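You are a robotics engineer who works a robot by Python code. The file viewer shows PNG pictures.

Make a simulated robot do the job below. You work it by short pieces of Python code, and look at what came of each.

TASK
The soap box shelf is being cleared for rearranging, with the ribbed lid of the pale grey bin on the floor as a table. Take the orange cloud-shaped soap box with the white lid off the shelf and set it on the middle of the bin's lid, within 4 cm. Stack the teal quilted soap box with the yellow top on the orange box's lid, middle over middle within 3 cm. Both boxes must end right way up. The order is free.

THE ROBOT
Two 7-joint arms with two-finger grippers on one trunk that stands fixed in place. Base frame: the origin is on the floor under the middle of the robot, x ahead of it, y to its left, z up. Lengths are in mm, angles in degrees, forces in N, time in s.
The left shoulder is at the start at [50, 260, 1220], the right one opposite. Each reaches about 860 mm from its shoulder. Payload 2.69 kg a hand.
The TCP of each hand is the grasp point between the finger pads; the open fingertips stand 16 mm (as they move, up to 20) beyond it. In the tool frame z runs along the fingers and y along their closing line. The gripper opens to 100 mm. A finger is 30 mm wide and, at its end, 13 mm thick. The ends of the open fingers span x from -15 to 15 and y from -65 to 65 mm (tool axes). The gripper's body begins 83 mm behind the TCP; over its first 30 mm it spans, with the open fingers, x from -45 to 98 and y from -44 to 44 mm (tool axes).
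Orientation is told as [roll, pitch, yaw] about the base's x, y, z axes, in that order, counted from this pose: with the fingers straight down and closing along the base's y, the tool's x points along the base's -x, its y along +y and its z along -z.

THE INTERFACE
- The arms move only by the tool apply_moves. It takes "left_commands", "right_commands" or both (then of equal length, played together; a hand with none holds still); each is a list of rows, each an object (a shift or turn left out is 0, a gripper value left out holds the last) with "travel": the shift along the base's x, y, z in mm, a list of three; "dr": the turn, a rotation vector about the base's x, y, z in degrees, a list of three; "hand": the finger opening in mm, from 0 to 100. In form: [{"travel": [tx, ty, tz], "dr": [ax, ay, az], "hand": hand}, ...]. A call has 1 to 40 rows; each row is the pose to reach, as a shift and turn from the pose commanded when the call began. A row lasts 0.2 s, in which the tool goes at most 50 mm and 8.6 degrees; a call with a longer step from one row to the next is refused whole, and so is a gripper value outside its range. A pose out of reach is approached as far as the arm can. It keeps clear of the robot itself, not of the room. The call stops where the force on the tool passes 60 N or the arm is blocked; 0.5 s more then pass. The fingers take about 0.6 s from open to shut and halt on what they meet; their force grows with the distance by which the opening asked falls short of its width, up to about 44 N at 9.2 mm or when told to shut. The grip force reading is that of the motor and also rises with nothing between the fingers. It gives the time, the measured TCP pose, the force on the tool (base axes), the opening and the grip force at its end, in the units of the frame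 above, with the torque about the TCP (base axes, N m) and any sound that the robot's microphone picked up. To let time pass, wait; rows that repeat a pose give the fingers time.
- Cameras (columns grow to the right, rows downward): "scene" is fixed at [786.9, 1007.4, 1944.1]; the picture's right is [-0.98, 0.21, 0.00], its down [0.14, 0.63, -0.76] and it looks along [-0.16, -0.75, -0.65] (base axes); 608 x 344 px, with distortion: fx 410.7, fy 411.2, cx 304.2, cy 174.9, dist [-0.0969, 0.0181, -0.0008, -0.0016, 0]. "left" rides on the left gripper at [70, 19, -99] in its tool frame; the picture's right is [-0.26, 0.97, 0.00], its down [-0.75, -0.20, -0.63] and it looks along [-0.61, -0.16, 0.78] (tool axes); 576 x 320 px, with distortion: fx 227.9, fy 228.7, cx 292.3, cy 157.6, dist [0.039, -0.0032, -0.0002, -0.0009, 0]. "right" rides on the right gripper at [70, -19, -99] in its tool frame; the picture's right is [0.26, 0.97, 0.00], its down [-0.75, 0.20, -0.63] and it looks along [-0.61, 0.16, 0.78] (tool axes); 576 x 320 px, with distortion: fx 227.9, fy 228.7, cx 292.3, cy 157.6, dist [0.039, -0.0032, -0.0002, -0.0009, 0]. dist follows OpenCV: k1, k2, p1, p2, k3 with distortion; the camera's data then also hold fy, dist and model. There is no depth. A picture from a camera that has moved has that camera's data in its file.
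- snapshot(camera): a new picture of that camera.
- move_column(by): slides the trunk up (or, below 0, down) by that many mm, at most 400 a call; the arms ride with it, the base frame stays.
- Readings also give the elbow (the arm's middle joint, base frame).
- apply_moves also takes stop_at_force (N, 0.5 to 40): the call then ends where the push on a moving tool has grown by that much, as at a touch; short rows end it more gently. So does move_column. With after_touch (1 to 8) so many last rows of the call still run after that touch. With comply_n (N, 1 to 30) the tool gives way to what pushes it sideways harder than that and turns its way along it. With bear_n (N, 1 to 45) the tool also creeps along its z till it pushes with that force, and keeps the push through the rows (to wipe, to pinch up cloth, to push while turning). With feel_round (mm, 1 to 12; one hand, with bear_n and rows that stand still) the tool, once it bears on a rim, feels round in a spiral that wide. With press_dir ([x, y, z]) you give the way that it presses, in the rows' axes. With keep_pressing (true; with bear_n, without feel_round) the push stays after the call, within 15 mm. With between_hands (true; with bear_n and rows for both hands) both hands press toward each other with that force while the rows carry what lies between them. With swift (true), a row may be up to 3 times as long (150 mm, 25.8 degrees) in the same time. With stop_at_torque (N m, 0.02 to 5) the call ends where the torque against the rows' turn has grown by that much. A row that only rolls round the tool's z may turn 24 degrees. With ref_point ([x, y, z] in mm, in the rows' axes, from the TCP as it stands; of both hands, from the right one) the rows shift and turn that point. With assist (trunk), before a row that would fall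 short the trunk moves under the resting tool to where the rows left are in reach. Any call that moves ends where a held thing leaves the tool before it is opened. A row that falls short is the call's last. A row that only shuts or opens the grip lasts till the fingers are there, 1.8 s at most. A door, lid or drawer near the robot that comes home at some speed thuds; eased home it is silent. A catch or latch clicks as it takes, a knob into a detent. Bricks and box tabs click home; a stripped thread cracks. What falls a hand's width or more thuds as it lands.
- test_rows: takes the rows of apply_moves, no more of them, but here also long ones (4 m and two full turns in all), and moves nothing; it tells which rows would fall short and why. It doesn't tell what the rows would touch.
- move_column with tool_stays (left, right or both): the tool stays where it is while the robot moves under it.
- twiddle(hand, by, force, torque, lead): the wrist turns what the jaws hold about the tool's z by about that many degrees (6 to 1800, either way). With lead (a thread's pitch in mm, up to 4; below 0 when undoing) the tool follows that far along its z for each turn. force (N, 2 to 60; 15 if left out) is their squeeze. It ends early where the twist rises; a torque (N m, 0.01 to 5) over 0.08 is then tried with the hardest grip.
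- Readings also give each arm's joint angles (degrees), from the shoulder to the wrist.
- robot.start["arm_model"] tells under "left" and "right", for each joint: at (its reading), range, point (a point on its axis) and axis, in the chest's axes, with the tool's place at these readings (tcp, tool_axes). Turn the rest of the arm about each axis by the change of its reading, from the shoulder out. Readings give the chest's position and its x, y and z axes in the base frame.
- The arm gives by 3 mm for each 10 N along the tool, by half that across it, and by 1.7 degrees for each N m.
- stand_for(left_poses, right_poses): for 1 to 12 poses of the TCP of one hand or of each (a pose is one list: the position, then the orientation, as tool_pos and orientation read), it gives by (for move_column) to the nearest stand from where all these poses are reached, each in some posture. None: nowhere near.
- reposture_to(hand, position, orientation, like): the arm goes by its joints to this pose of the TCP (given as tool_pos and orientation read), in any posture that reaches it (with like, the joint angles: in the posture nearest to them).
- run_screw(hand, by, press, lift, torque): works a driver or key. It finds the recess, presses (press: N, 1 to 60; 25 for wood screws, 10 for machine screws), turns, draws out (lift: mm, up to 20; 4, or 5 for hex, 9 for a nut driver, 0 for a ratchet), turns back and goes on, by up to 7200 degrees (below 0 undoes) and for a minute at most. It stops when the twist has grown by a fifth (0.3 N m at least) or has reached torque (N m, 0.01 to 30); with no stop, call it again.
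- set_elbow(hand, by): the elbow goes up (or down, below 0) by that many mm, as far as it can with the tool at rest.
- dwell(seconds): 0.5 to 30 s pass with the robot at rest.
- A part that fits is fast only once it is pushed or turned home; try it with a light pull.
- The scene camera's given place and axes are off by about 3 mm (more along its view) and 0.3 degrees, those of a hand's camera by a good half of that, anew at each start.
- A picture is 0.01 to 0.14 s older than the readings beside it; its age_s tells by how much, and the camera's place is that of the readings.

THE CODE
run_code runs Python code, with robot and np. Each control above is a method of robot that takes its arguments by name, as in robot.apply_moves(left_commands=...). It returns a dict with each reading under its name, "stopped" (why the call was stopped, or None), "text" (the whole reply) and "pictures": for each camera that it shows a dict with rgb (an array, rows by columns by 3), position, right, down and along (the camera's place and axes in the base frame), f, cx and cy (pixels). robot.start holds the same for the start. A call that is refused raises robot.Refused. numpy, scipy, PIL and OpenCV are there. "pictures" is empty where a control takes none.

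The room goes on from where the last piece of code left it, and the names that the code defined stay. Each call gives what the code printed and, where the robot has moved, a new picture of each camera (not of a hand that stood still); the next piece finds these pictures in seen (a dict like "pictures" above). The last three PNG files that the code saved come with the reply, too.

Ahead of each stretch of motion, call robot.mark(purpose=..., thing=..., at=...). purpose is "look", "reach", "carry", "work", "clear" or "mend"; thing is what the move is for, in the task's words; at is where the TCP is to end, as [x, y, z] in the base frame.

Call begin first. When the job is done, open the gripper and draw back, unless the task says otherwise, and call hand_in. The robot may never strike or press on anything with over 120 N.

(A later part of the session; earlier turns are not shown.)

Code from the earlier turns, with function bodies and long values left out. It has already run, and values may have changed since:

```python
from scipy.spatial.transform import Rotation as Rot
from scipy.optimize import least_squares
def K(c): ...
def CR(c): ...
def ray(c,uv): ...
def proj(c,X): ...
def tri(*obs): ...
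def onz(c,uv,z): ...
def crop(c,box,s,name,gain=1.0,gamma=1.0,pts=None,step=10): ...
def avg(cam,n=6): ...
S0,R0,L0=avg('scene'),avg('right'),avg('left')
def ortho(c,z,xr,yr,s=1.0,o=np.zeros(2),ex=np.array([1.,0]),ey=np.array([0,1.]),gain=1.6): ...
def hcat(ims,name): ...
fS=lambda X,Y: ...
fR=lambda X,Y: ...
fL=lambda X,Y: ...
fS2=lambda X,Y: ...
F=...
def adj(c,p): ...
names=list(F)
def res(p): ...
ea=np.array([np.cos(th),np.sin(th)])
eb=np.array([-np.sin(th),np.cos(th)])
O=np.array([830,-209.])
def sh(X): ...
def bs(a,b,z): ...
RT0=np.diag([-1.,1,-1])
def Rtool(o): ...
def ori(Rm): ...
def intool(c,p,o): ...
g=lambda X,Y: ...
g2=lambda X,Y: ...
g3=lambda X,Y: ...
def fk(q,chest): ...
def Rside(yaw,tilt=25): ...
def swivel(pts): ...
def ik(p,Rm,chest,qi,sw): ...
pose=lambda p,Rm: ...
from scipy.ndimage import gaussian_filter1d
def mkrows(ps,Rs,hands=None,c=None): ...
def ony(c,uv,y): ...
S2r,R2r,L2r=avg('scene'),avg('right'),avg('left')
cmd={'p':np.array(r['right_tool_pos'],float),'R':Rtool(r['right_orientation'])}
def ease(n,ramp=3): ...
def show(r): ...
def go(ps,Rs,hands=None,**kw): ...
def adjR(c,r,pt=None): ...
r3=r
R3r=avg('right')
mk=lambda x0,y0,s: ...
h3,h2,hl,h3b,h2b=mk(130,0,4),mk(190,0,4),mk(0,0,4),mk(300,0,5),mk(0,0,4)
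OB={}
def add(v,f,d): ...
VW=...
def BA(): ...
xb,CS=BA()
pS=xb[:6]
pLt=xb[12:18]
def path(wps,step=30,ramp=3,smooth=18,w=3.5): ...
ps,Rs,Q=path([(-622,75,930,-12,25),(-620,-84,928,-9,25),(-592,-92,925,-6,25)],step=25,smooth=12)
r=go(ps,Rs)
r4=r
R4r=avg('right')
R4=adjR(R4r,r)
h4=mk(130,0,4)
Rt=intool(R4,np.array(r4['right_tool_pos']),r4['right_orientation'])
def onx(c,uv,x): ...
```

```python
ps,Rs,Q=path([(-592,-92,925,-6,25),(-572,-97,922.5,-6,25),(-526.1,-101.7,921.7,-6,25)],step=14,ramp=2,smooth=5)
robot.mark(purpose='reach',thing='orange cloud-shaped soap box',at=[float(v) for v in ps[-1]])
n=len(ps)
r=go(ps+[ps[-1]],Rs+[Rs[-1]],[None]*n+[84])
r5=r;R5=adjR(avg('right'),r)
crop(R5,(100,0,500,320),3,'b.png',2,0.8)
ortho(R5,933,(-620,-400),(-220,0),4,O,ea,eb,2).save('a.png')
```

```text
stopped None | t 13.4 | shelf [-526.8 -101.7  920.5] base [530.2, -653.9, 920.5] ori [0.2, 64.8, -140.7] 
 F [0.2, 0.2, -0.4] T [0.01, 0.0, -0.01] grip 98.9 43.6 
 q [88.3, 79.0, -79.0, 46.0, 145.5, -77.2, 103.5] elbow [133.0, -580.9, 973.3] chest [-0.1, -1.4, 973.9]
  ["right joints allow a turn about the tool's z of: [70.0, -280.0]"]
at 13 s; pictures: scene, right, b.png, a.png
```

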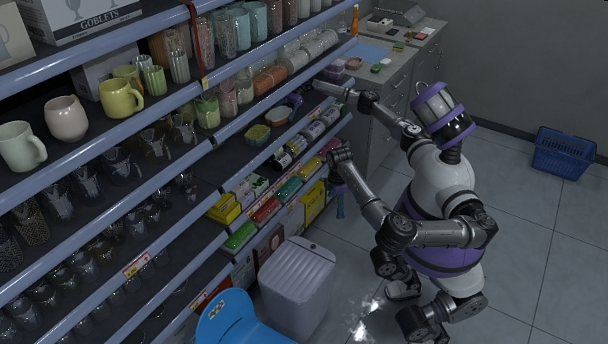

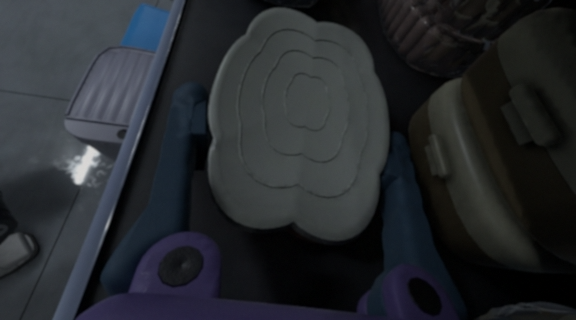

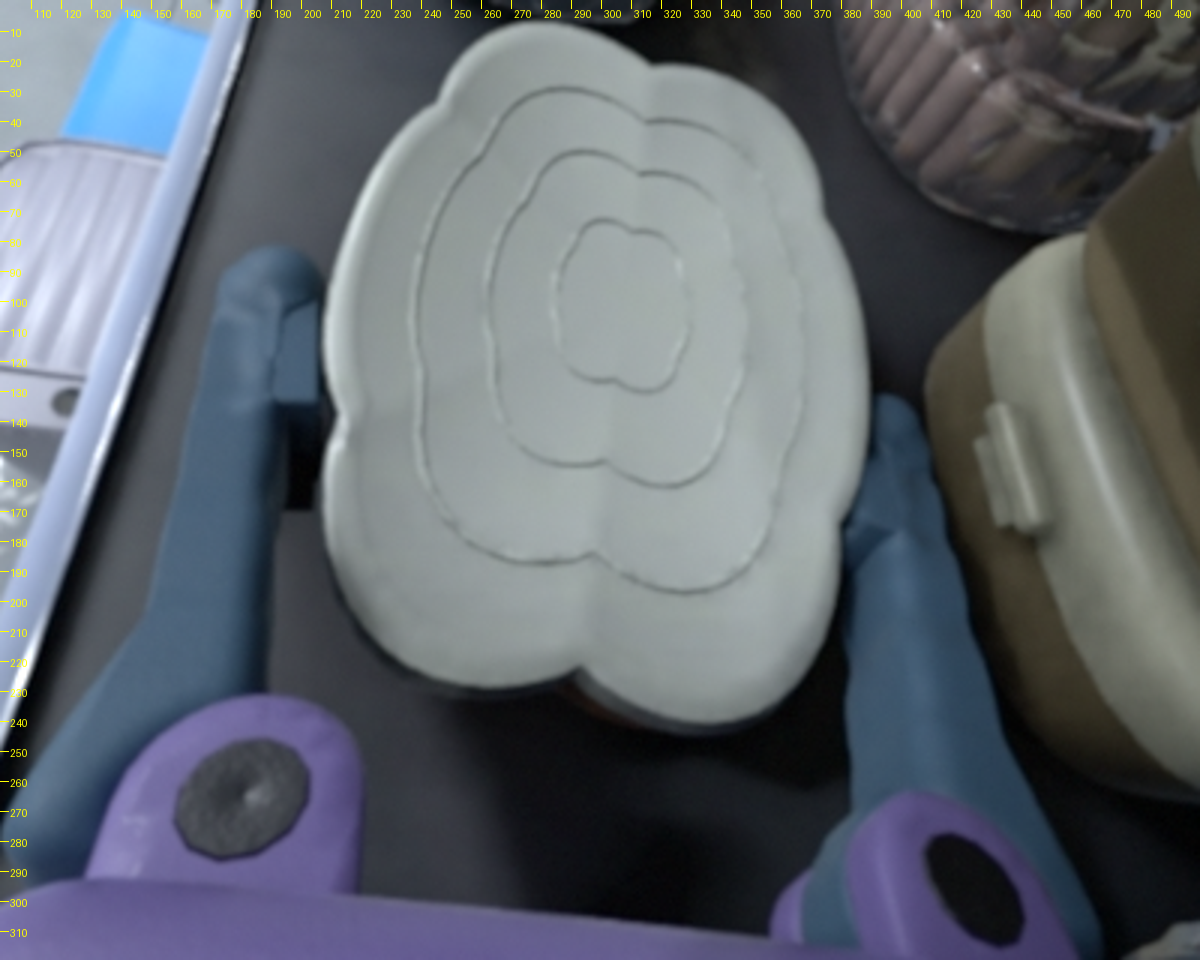

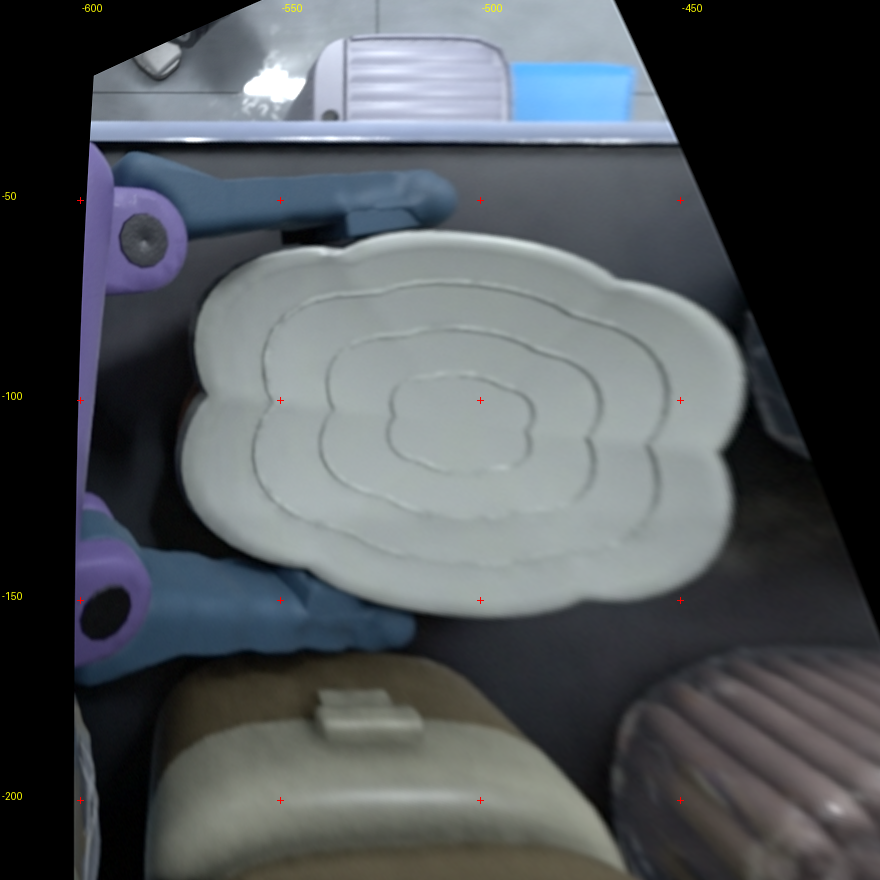

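```python
robot.mark(purpose='carry',thing='orange cloud-shaped soap box',at=[562,-154,440])
ps,Rs,Q=path([(-526.1,-101.7,921.7,-6,25),(-526.1,-101,932,-6,25),(-528,-92,939,-6,25)],step=8,ramp=2,smooth=3)
r=go(ps,Rs)
r6=r;R6=adjR(avg('right'),r)
hcat([crop(c,(150,0,450,280),3,'b.png',2,0.8) for c in(R5,R6)],'a.png')
crop(adj(avg('scene'),pS),(230,60,380,160),8,'b.png',1.6,0.8)
```

```text
stopped None | t 14.7 | shelf [-528.2  -94.   938.7] base [523.8, -649.5, 938.7] ori [0.2, 64.7, -140.7] 
 F [-0.2, -0.5, -0.9] T [0.0, 0.02, 0.02] grip 98.9 44.1 
 q [90.0, 81.0, -78.0, 49.7, 143.5, -77.2, 106.6] elbow [118.9, -583.0, 977.7] chest [-0.0, -1.4, 973.9]
  ["right joints allow a turn about the tool's z of: [60.0, -280.0]"]
at 15 s; pictures: scene, right, a.png, b.png
```

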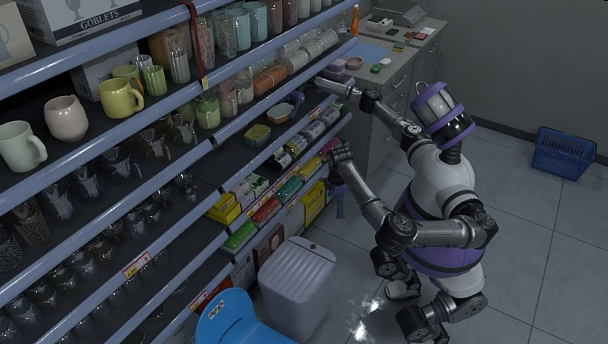

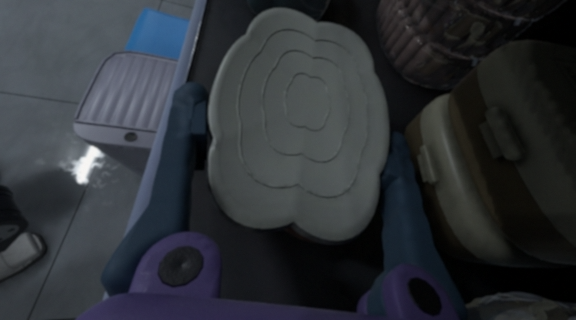

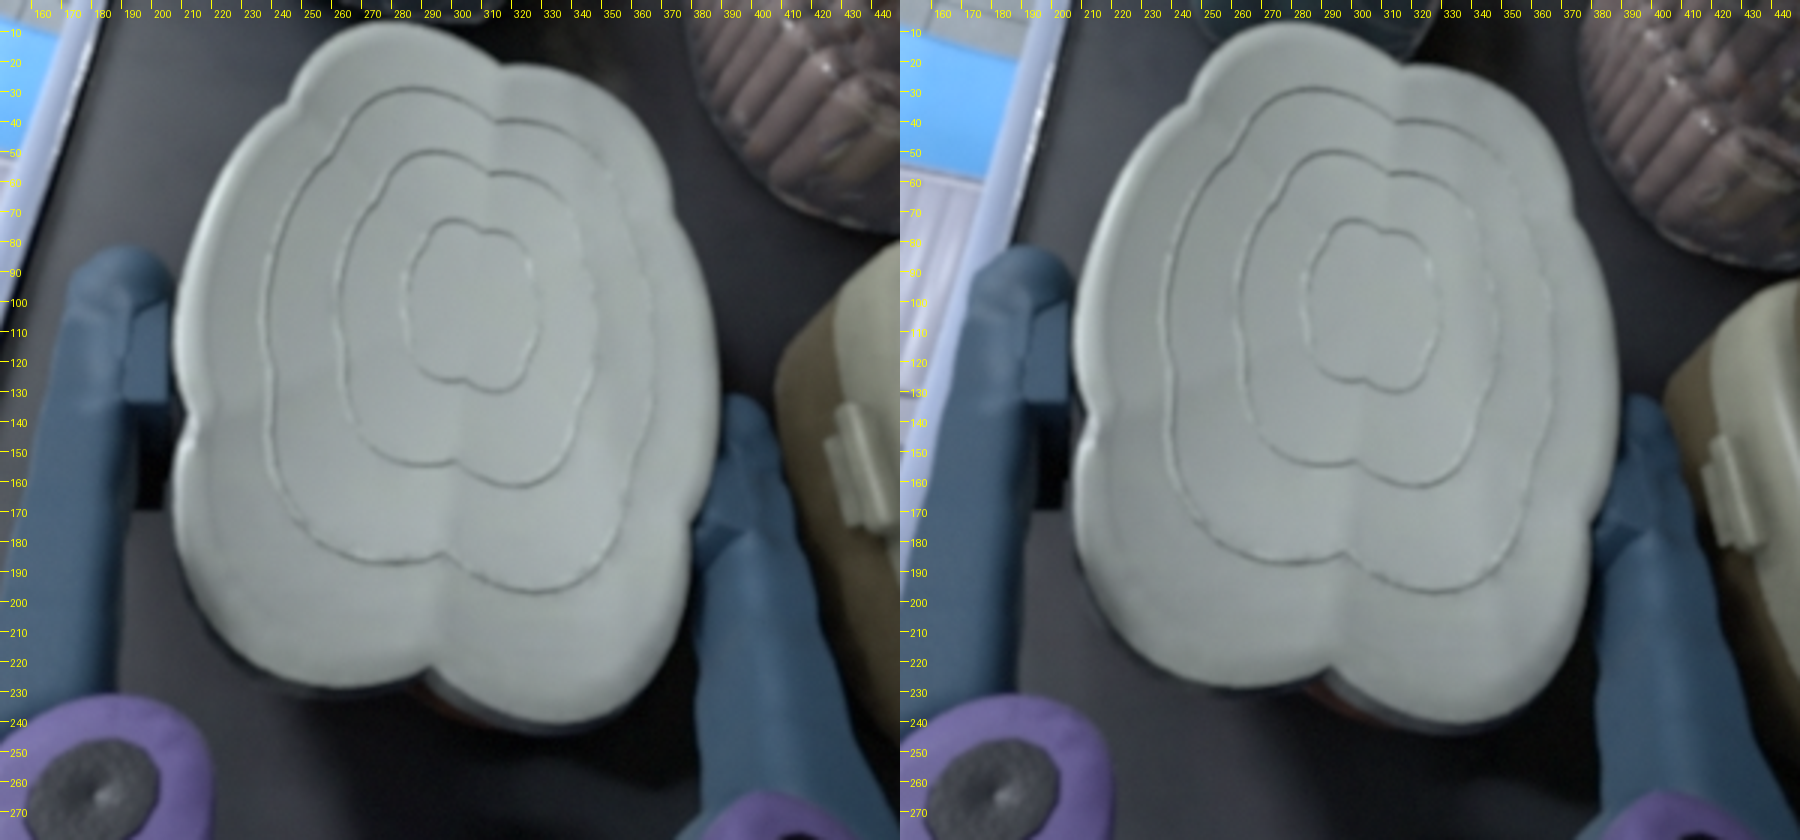

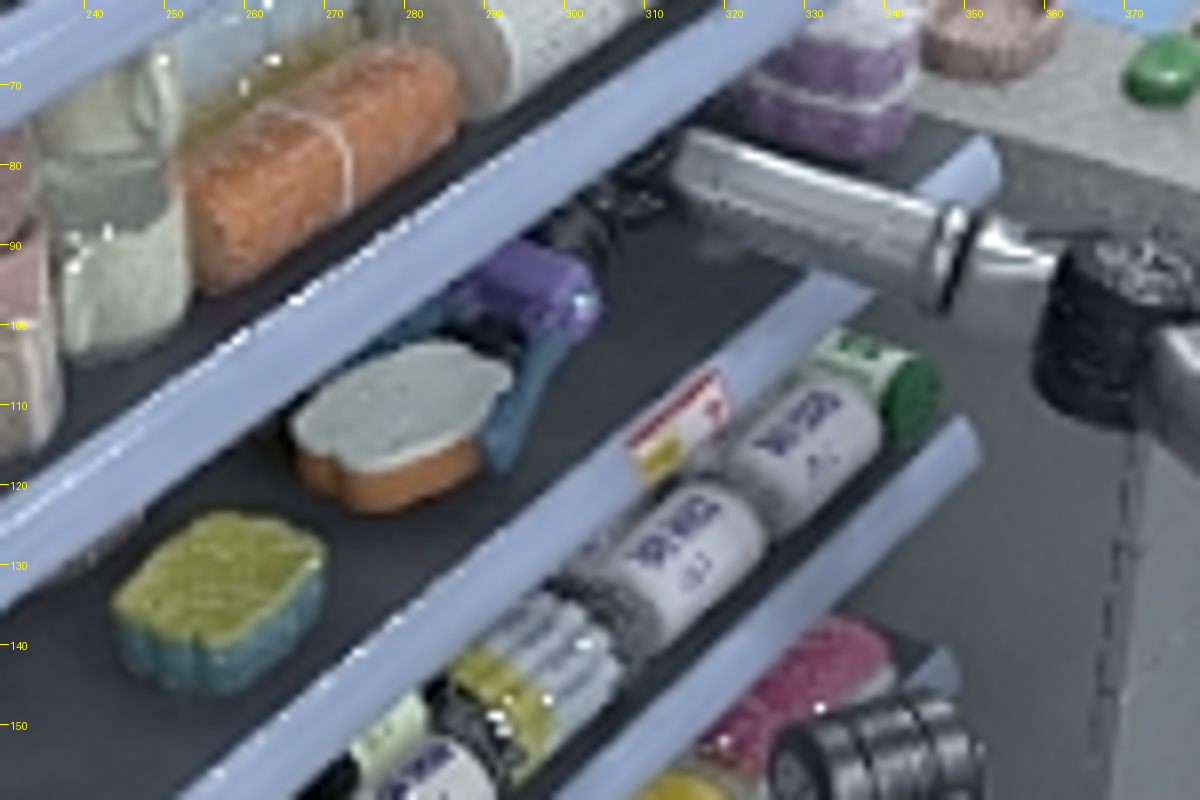

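```python
hcat([ortho(CS[v],414,(-340,80),(60,420),1.5,O,ea,eb) for v in ('S','R3','L2')],'c.png')
def simq(ps,Rs,q,chest=np.array([0,-1.4,974.])):
    q=np.array(q,float);out=[]
    for p,Rm in zip(ps,Rs):
        for it in range(30):
            a,b,pts,axs=fk(q,chest);e=np.r_[p-a,200*Rot.from_matrix(Rm@b.T).as_rotvec()]
            J=np.array([np.r_[np.cross(axs[i],a-pts[i]),200*axs[i]] for i in range(7)]).T
            q+=np.degrees(J.T@np.linalg.solve(J@J.T+np.eye(6)*1,e*min(1,5/ (np.linalg.norm(e)+1e-9))))
        out.append(np.r_[q,swivel(pts)])
    return np.array(out)
ps,Rs,Q=path([(-528,-92,939,-6,25),(-520,45,939,-6,25),(-290,125,920,-2,25),(-170,205,720,0,25),(-146,233,540,0,25),(-146,233,470,0,25)],step=36,ramp=4,smooth=25)
print(np.c_[Q,simq(ps,Rs,r['right_joint angles'])])
print(robot.test_rows(right_commands=mkrows(ps,Rs))['text'])
```

```text
[[-527.5  -84.1  939.    -6.    25.    89.4   83.5  -78.2   54.7  144.3  -74.8  107.9  -10. ]
 [-526.6  -68.4  939.    -6.    25.    88.8   86.9  -78.5   61.1  144.8  -72.1  109.4   -9. ]
 [-525.2  -44.8  939.    -6.    25.    88.3   91.4  -78.9   69.5  145.3  -68.6  111.4   -7.8]
 [-523.3  -13.4  939.    -6.    25.    88.    96.8  -79.3   79.3  145.6  -64.6  113.8   -6.6]
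 [-518.9   21.7  938.8   -6.    25.    87.8  102.1  -79.7   89.1  145.5  -60.6  116.4   -5.6]
 [-498.6   49.5  937.2   -5.6   25.    87.4  104.3  -79.7   97.   144.3  -56.   119.6   -4.8]
 [-466.3   63.6  934.6   -5.1   25.    86.6  102.8  -79.3  101.4  142.   -51.4  123.2   -4.2]
 [-433.1   75.2  931.8   -4.5   25.    85.7  100.1  -78.8  104.6  139.   -47.1  127.3   -3.8]
 [-399.8   86.8  929.1   -3.9   25.    84.9   96.9  -78.2  107.2  135.1  -43.3  132.2   -3.6]
 [-366.5   98.4  926.3   -3.3   25.    84.2   93.1  -77.7  109.1  130.2  -39.9  137.8   -3.7]
 [-333.2  110.   923.3   -2.8   25.    84.    88.9  -77.6  110.3  124.4  -37.   144.2   -3.9]
 [-300.9  122.2  916.1   -2.2   25.    83.9   84.4  -78.4  111.2  118.1  -34.2  150.5   -3.7]
 [-276.1  134.7  894.7   -1.8   25.    82.6   81.1  -80.5  112.2  112.6  -29.9  154.6   -2.1]
 [-258.   146.3  866.6   -1.5   25.    80.6   78.5  -83.1  113.   107.4  -25.2  157.8   -0.2]
 [-240.8  157.8  837.9   -1.2   25.    78.8   75.5  -86.   113.1  100.9  -20.7  162.2    1.6]
 [-223.5  169.3  809.2   -0.9   25.    77.3   72.1  -89.1  112.4   92.5  -16.5  168.5    3.3]
 [-206.3  180.8  780.5   -0.6   25.    74.9   68.3  -91.1  111.2   81.   -13.1  178.1    4.4]
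 [-189.2  192.2  751.6   -0.3   25.    69.2   64.3  -88.7  109.2   67.6  -11.7  188.5    3.3]
 [-174.5  202.5  721.1   -0.1   25.    61.8   60.2  -84.2  106.6   57.7  -11.6  194.3    0.6]
 [-166.1  209.8  687.6   -0.    25.    55.3   56.7  -80.8  103.3   51.4  -10.5  196.3   -1.7]
 [-161.1  215.4  653.    -0.    25.    49.9   53.5  -78.6   99.5   47.3   -8.6  196.5   -3.6]
 [-156.4  220.8  618.2    0.    25.    45.6   50.1  -77.3   95.1   44.4   -6.2  195.8   -5.2]
 [-151.9  226.2  583.5    0.    25.    42.4   46.6  -76.9   89.9   42.6   -3.3  194.7   -6.4]
 [-148.   230.7  548.6    0.    25.    40.4   42.9  -77.8   83.9   41.5    0.3  193.7   -6.8]
 [-146.3  232.6  517.2    0.    25.    39.7   39.8  -80.    77.7   41.     4.6  193.5   -5.7]
 [-146.   233.   493.6    0.    25.    39.5   37.3  -82.2   72.5   40.7    8.2  194.    -4.2]
 [-146.   233.   477.9    0.    25.    39.5   35.4  -83.8   68.6   40.4   10.8  194.6   -3. ]
 [-146.   233.   470.     0.    25.    39.4   34.5  -84.6   66.6   40.2   12.1  195.    -2.4]]
every row is in reach
at 15 s; pictures: scene, c.png
```

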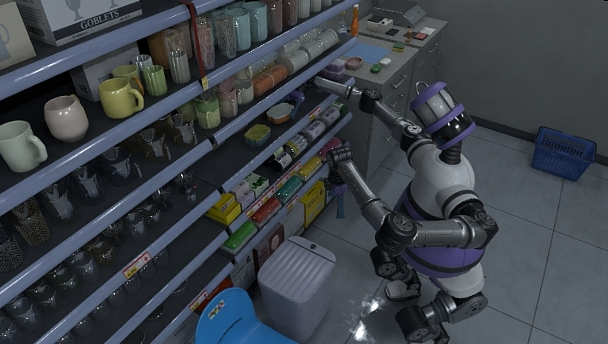

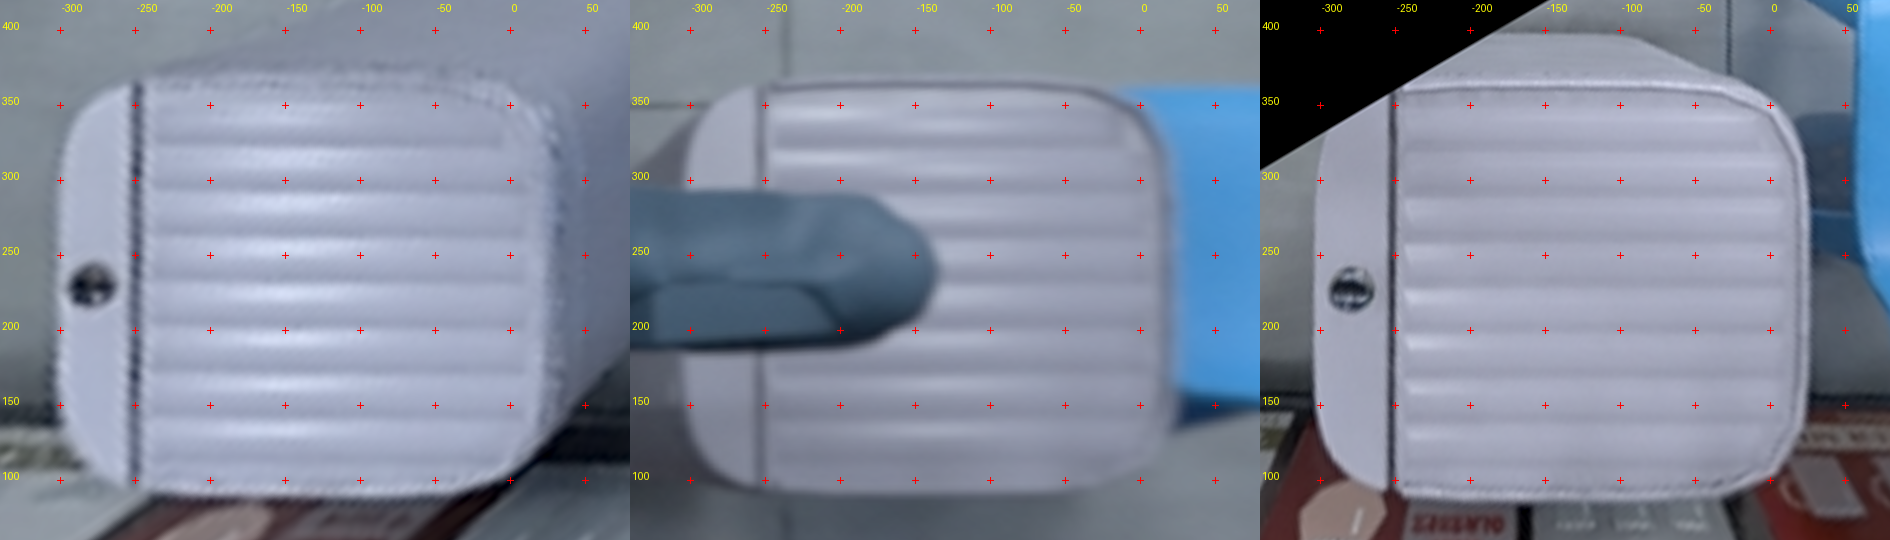

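```python
ps,Rs,Q=path([(-528,-92,939,-6,25),(-520,45,939,-6,25),(-290,125,920,-2,25),(-168,198,720,0,25),(-144,231,540,0,25),(-144,231,465,0,25)],step=34,ramp=4,smooth=25)
robot.mark(purpose='carry',thing='orange cloud-shaped soap box',at=[float(v) for v in bs(-144,231,441)])
r=go(ps,Rs)
r7=r;R7=adjR(avg('right'),r);S7=adj(avg('scene'),pS)
def adjL(c,r):
    Rm=Rtool(r['left_orientation']);return adj(c,np.r_[Rm@pLt[:3],Rm@pLt[3:]])
L7=adjL(avg('left'),r)
crop(R7,(0,0,576,320),3,'a.png',1.5,0.9)
crop(S7,(240,190,400,320),7,'b.png',1.5,0.9)
crop(L7,(120,0,340,160),6,'c.png',1.5,0.9)
```

```text
stopped None | t 21.5 | shelf [-145.7  230.8  463.7] base [563.7, -149.3, 463.7] ori [-0.1, 65.0, -135.2] 
 F [0.5, 0.5, -0.5] T [-0.03, 0.03, -0.02] grip 98.9 44.5 
 q [17.7, 22.8, -37.8, 64.2, 108.1, -21.8, 93.5] elbow [158.2, -378.5, 686.9] chest [0.3, -0.6, 974.6]
  ["right joints allow a turn about the tool's z of: [110.0, -270.0]"]
at 21 s; pictures: scene, right, a.png, b.png, c.png
```

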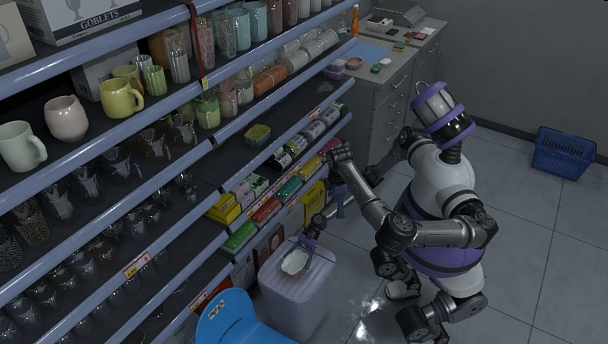

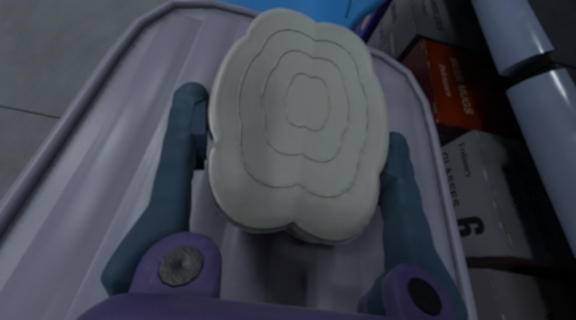

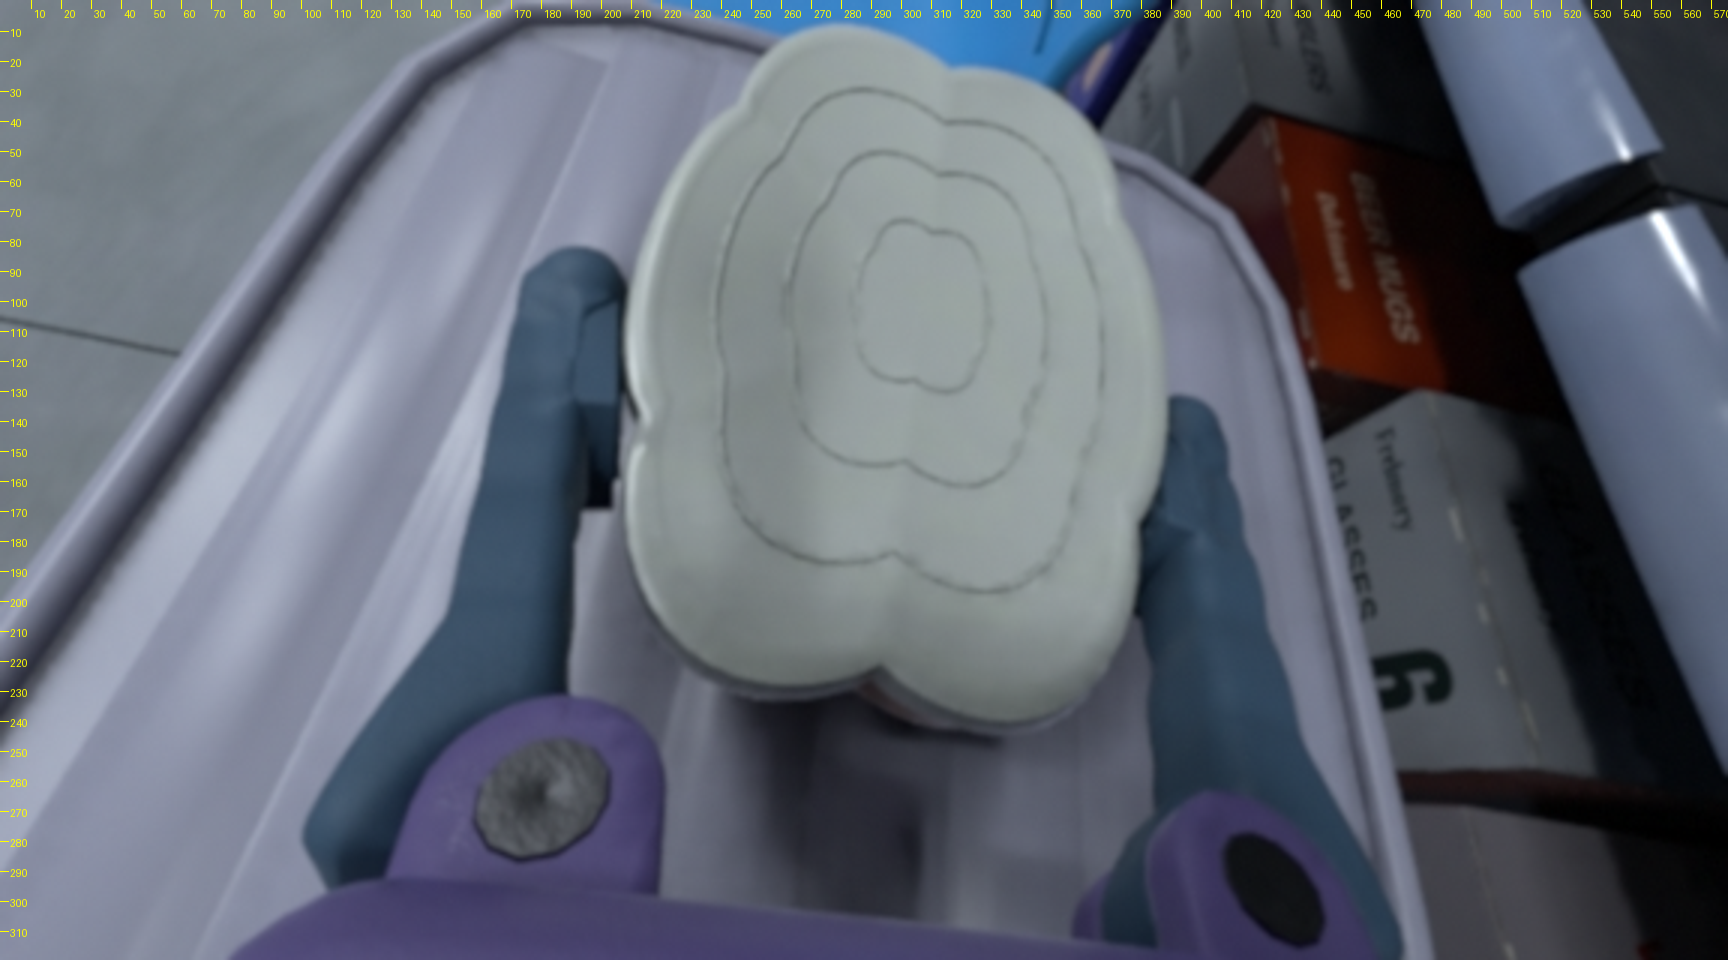

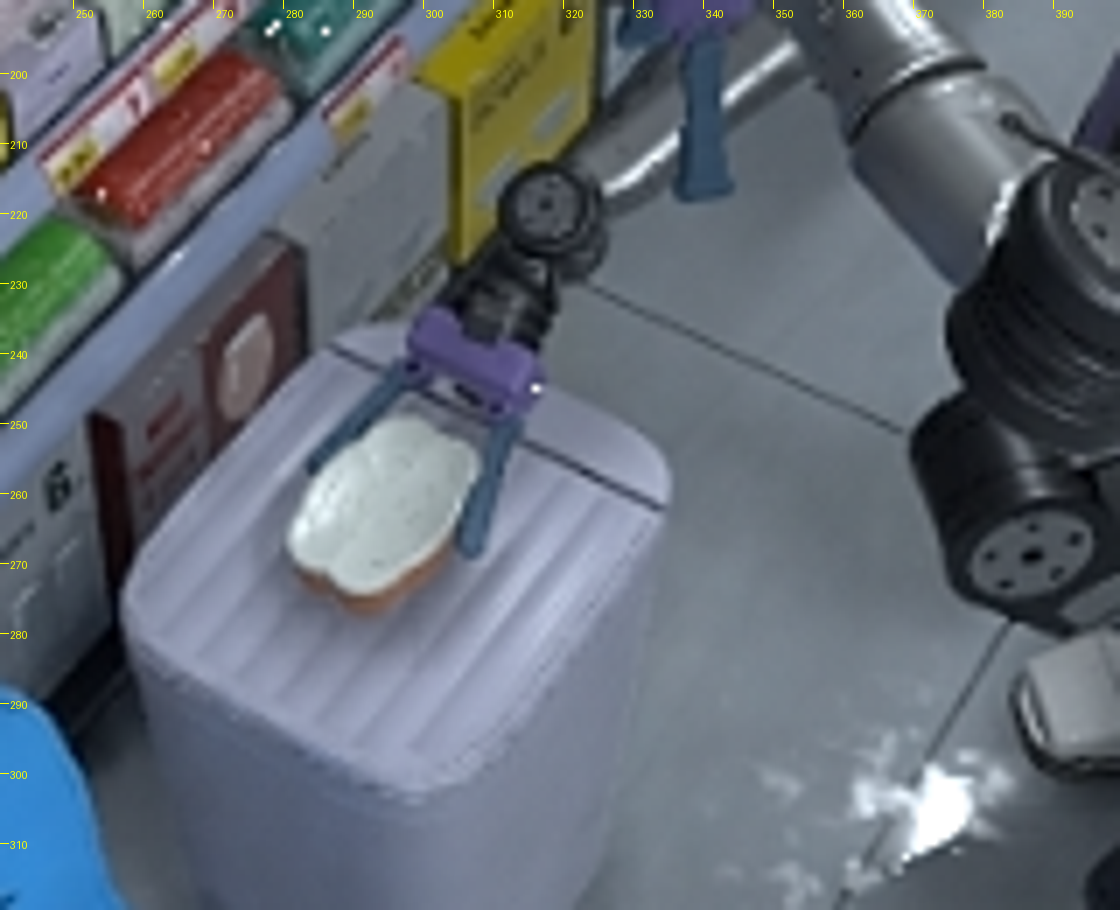

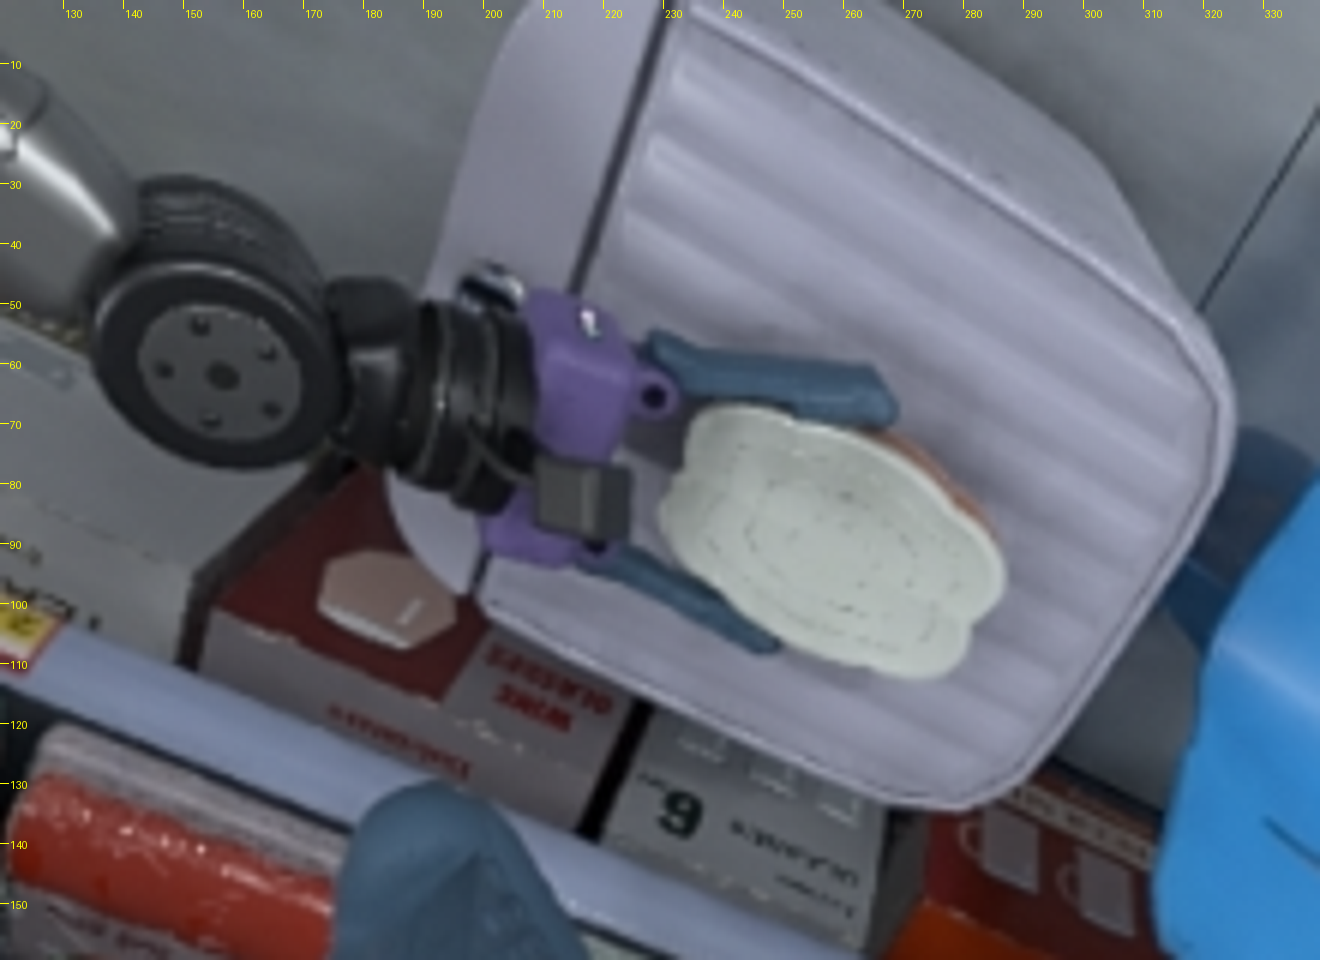

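```python
hcat([ortho(c,414,(-320,60),(60,400),2.3,O,ea,eb,1.3) for c in (R7,CS['L2'])],'a.png')
print('box centre',sh(onz(R7,(306,101),463.7+12.5)),sh(R7['position']))
print(sh(tri((R7,(306,101)),(L7,(257.5,89.5)),(S7,(294.5,262)))[0]))
```

```text
box centre [-125.7  230.1  476.2] [-205.5  250.4  567. ]
[-121.3  229.4  467.6]
at 21 s; pictures: a.png
```

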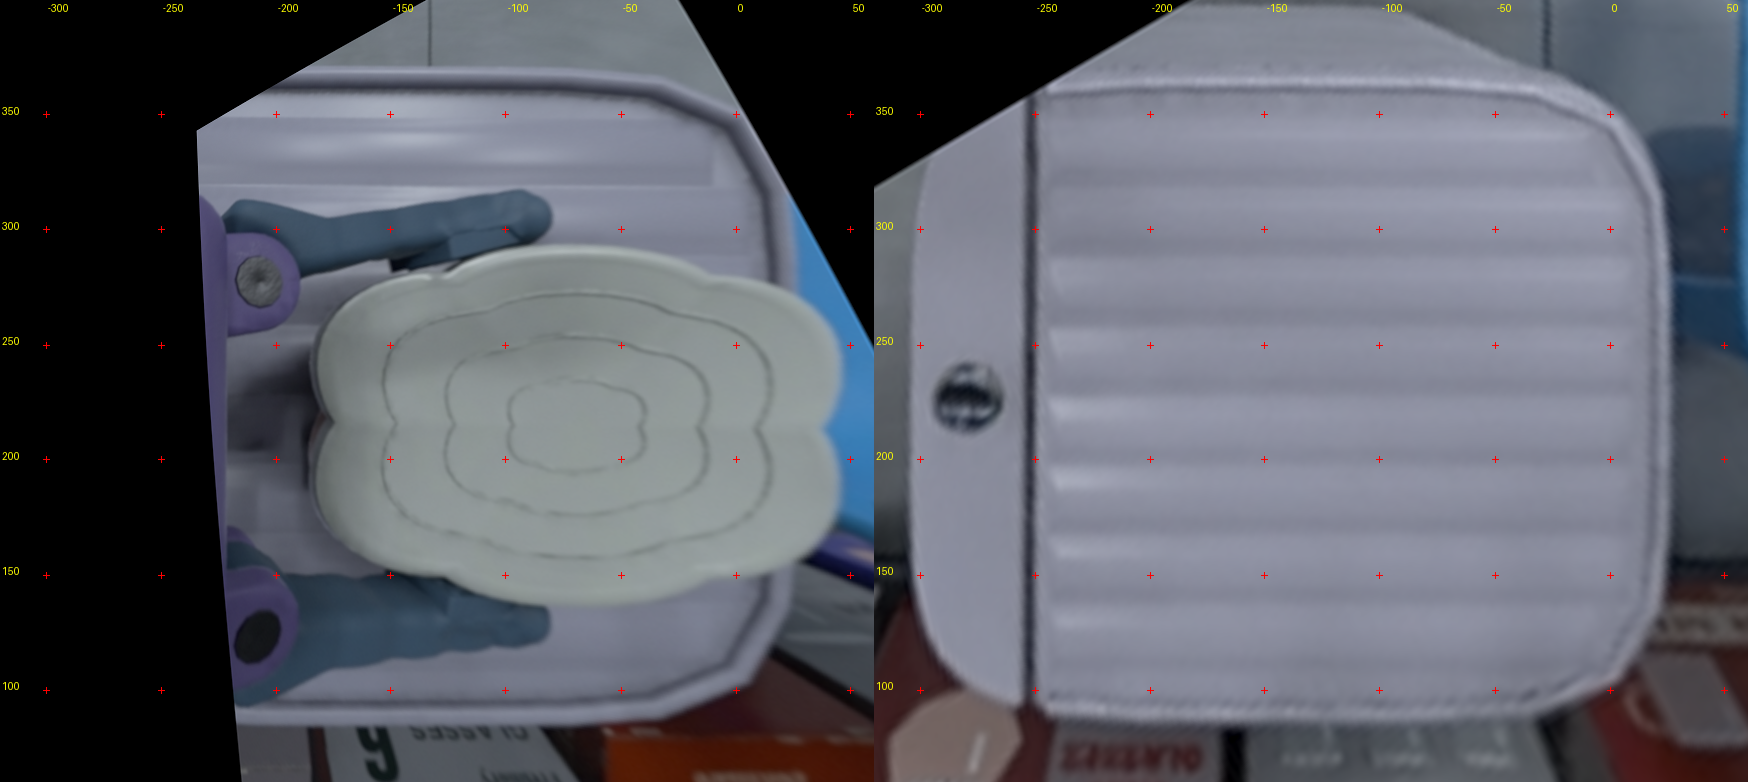

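```python
dz=np.cumsum([4,4,4,3,2.5,2]+[1.3]*14)
p0=cmd['p'].copy()
r=go([p0-[0,0,d] for d in dz],[cmd['R']]*len(dz),stop_at_force=3)
```

```text
stopped stopped in row 8 (right hand): the force on the tool changed by as much as was asked; the commanded pose now lies on the row's line, as far along as the tool got | t 23.5 | shelf [-144.6  228.9  446.9] base [565.8, -149.9, 446.9] ori [0.0, 64.9, -135.2] 
 F [0.0, -1.1, 0.6] T [-0.01, 0.02, 0.01] grip 98.9 44.3 
 q [17.4, 19.4, -34.2, 58.9, 110.2, -24.6, 86.6] elbow [161.1, -357.4, 679.5] chest [0.3, -0.6, 974.6]
  ["right joints allow a turn about the tool's z of: [110.0, -260.0]", "stopped in row 8 (right hand): the force on the tool changed by as much as was asked; the commanded pose now lies on the row's line, as far along as the tool got"]
at 24 s; pictures: scene, right
```

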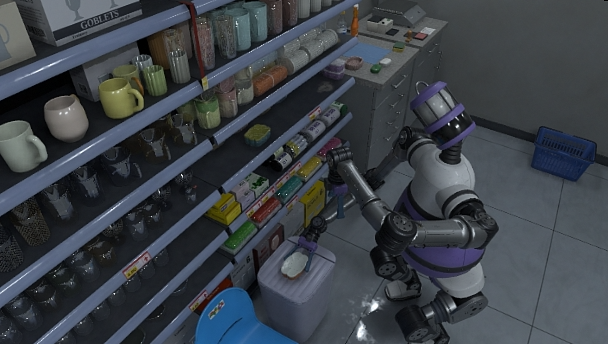

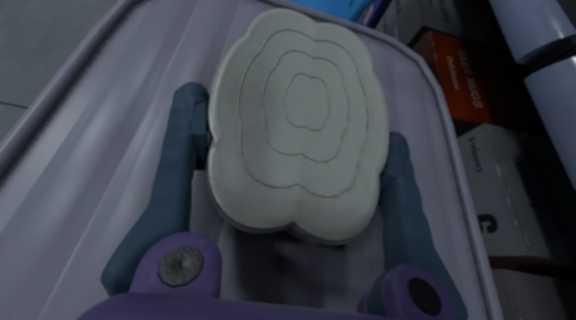

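```python
a,b,z=sh(cmd['p'])
ps,Rs,Q=path([(a,b,z,0,25),(a-28,b,z+3,0,25),(a-52,b-2,z+45,0,25)],step=14,ramp=3,smooth=6)
robot.mark(purpose='clear',thing='orange cloud-shaped soap box',at=[float(v) for v in ps[-1]])
r=go([cmd['p'].copy()]*2+ps,[cmd['R']]*2+Rs,[100]*(len(ps)+2))
r8=r;R8=adjR(avg('right'),r);S8=adj(avg('scene'),pS);L8=adjL(avg('left'),r)
hcat([ortho(c,459,(-230,-20),(130,330),2.8,O,ea,eb,1.2) for c in (R8,L8,S8)],'a.png')
hcat([ortho(c,937,(-410,-230),(-170,0),2.5,O,ea,eb,1.8) for c in (S8,CS['R1'],CS['L1'])],'b.png')
```

```text
stopped None | t 25.9 | shelf [-197.7  228.4  492.1] base [528.7, -187.8, 492.1] ori [0.1, 64.9, -134.6] 
 F [-0.6, 0.6, -0.6] T [0.02, -0.01, -0.01] grip 100.1 0.0 
 q [11.9, 33.1, -37.8, 77.7, 106.1, -20.4, 101.3] elbow [122.4, -432.1, 700.8] chest [0.3, -0.6, 974.6]
  ["right joints allow a turn about the tool's z of: [110.0, -270.0]"]
at 26 s; pictures: scene, right, a.png, b.png
```

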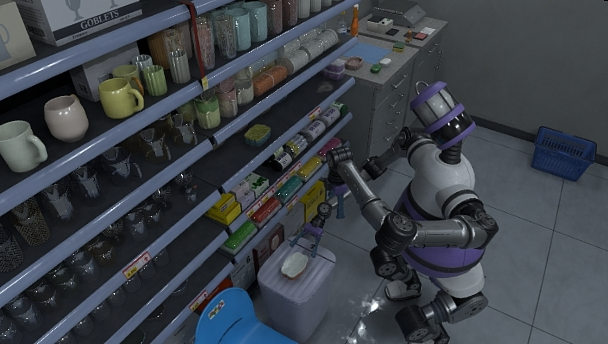

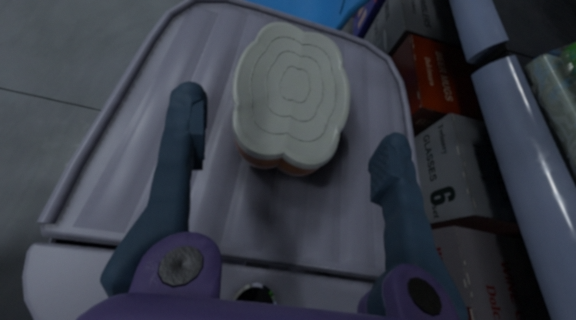

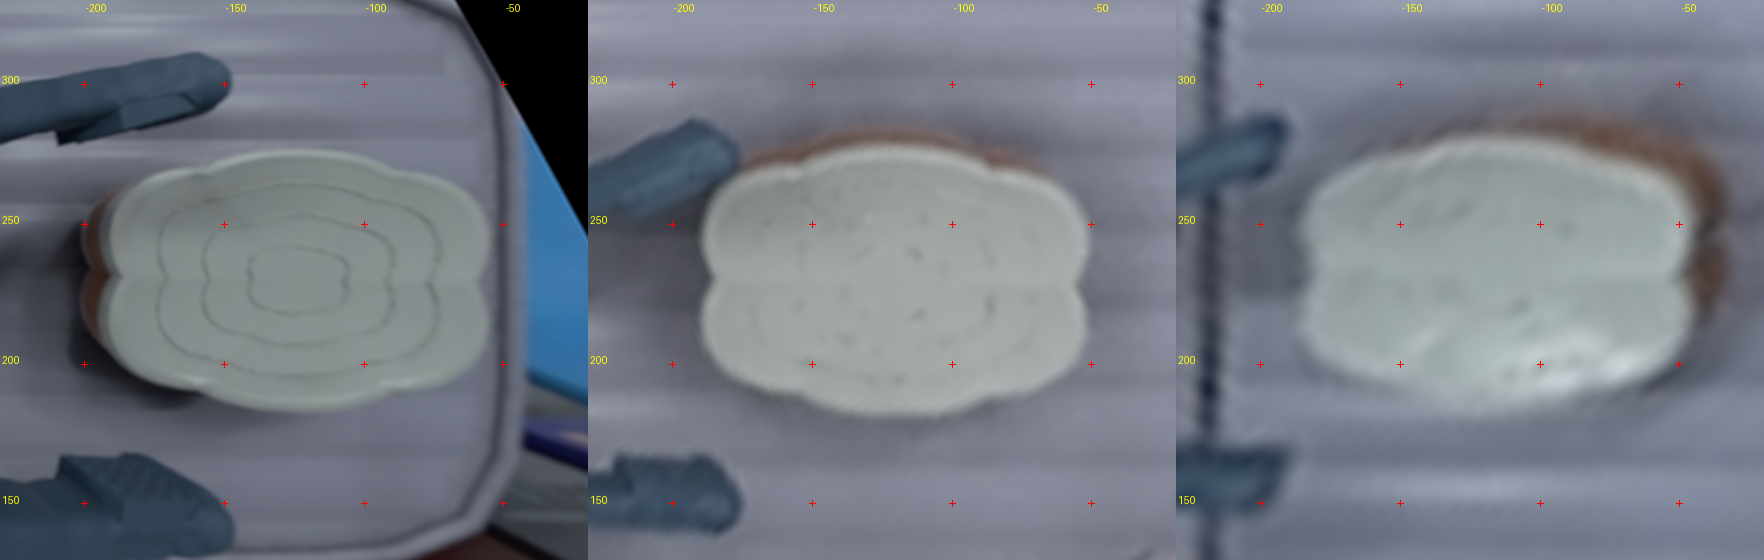

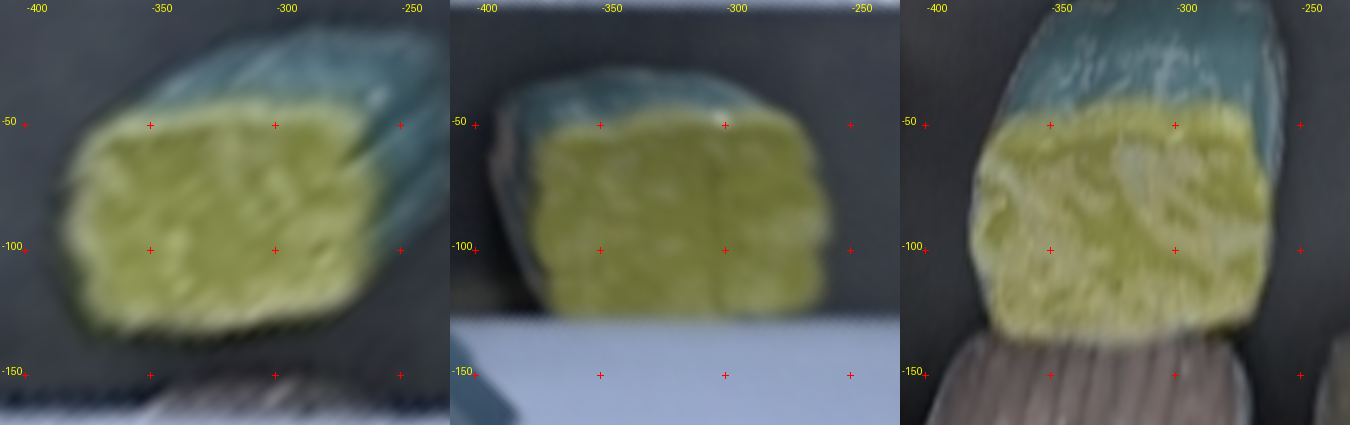

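```python
a,b,z=sh(cmd['p'])
ps,Rs,Q=path([(a,b,z,0,25),(-245,180,740,0,25),(-345,118,930,0,25),(-426,45,931,0,25),(-430,-84,928,1,25),(-402,-94,924,2,25)],step=38,ramp=4,smooth=14)
print(Q)
robot.mark(purpose='reach',thing='teal quilted soap box',at=[float(v) for v in bs(-332,-92,920)])
r=go(ps,Rs)
r9=r;R9=adjR(avg('right'),r)
crop(R9,(130,0,480,220),4,'b.png',2,0.8)
hcat([ortho(c,935,(-430,-240),(-200,0),4,O,ea,eb,2) for c in (CS['R1'],R9)],'a.png')
print(sh(R9['position']))
```

```text
[[-198.2  225.3  500.     0.    25. ]
 [-201.4  222.3  516.3    0.    25. ]
 [-206.1  217.7  540.6    0.    25. ]
 [-212.5  211.5  573.1    0.    25. ]
 [-219.6  204.6  609.7    0.    25. ]
 [-226.7  197.7  646.2    0.    25. ]
 [-233.8  190.8  682.7    0.    25. ]
 [-241.1  183.9  719.3    0.    25. ]
 [-252.7  175.3  754.1    0.    25. ]
 [-269.4  164.8  786.5    0.    25. ]
 [-286.4  154.3  818.6    0.    25. ]
 [-303.3  143.8  850.8    0.    25. ]
 [-320.3  133.3  883.     0.    25. ]
 [-337.6  122.4  914.9    0.    25. ]
 [-363.1  101.6  930.     0.    25. ]
 [-391.3   76.3  930.6    0.    25. ]
 [-418.2   49.7  930.8    0.    25. ]
 [-426.9   13.6  930.3    0.2   25. ]
 [-428.1  -24.3  929.4    0.5   25. ]
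 [-429.   -57.9  928.6    0.8   25. ]
 [-423.4  -81.9  927.2    1.2   25. ]
 [-409.7  -90.9  925.1    1.7   25. ]
 [-402.   -94.   924.     2.    25. ]]
stopped None | t 30.9 | shelf [-401.8  -92.8  924. ] base [612.1, -559.1, 924.0] ori [-0.3, 65.1, -132.7] 
 F [0.3, 0.0, -0.8] T [-0.02, 0.01, 0.0] grip 100.1 0.0 
 q [68.0, 59.9, -31.6, 44.4, 114.5, -84.1, 112.5] elbow [220.4, -541.5, 924.6] chest [0.4, -0.6, 974.4]
  ["right joints allow a turn about the tool's z of: [60.0, -280.0]"]
[-461.3  -74.2 1027.5]
at 31 s; pictures: scene, right, b.png, a.png
```

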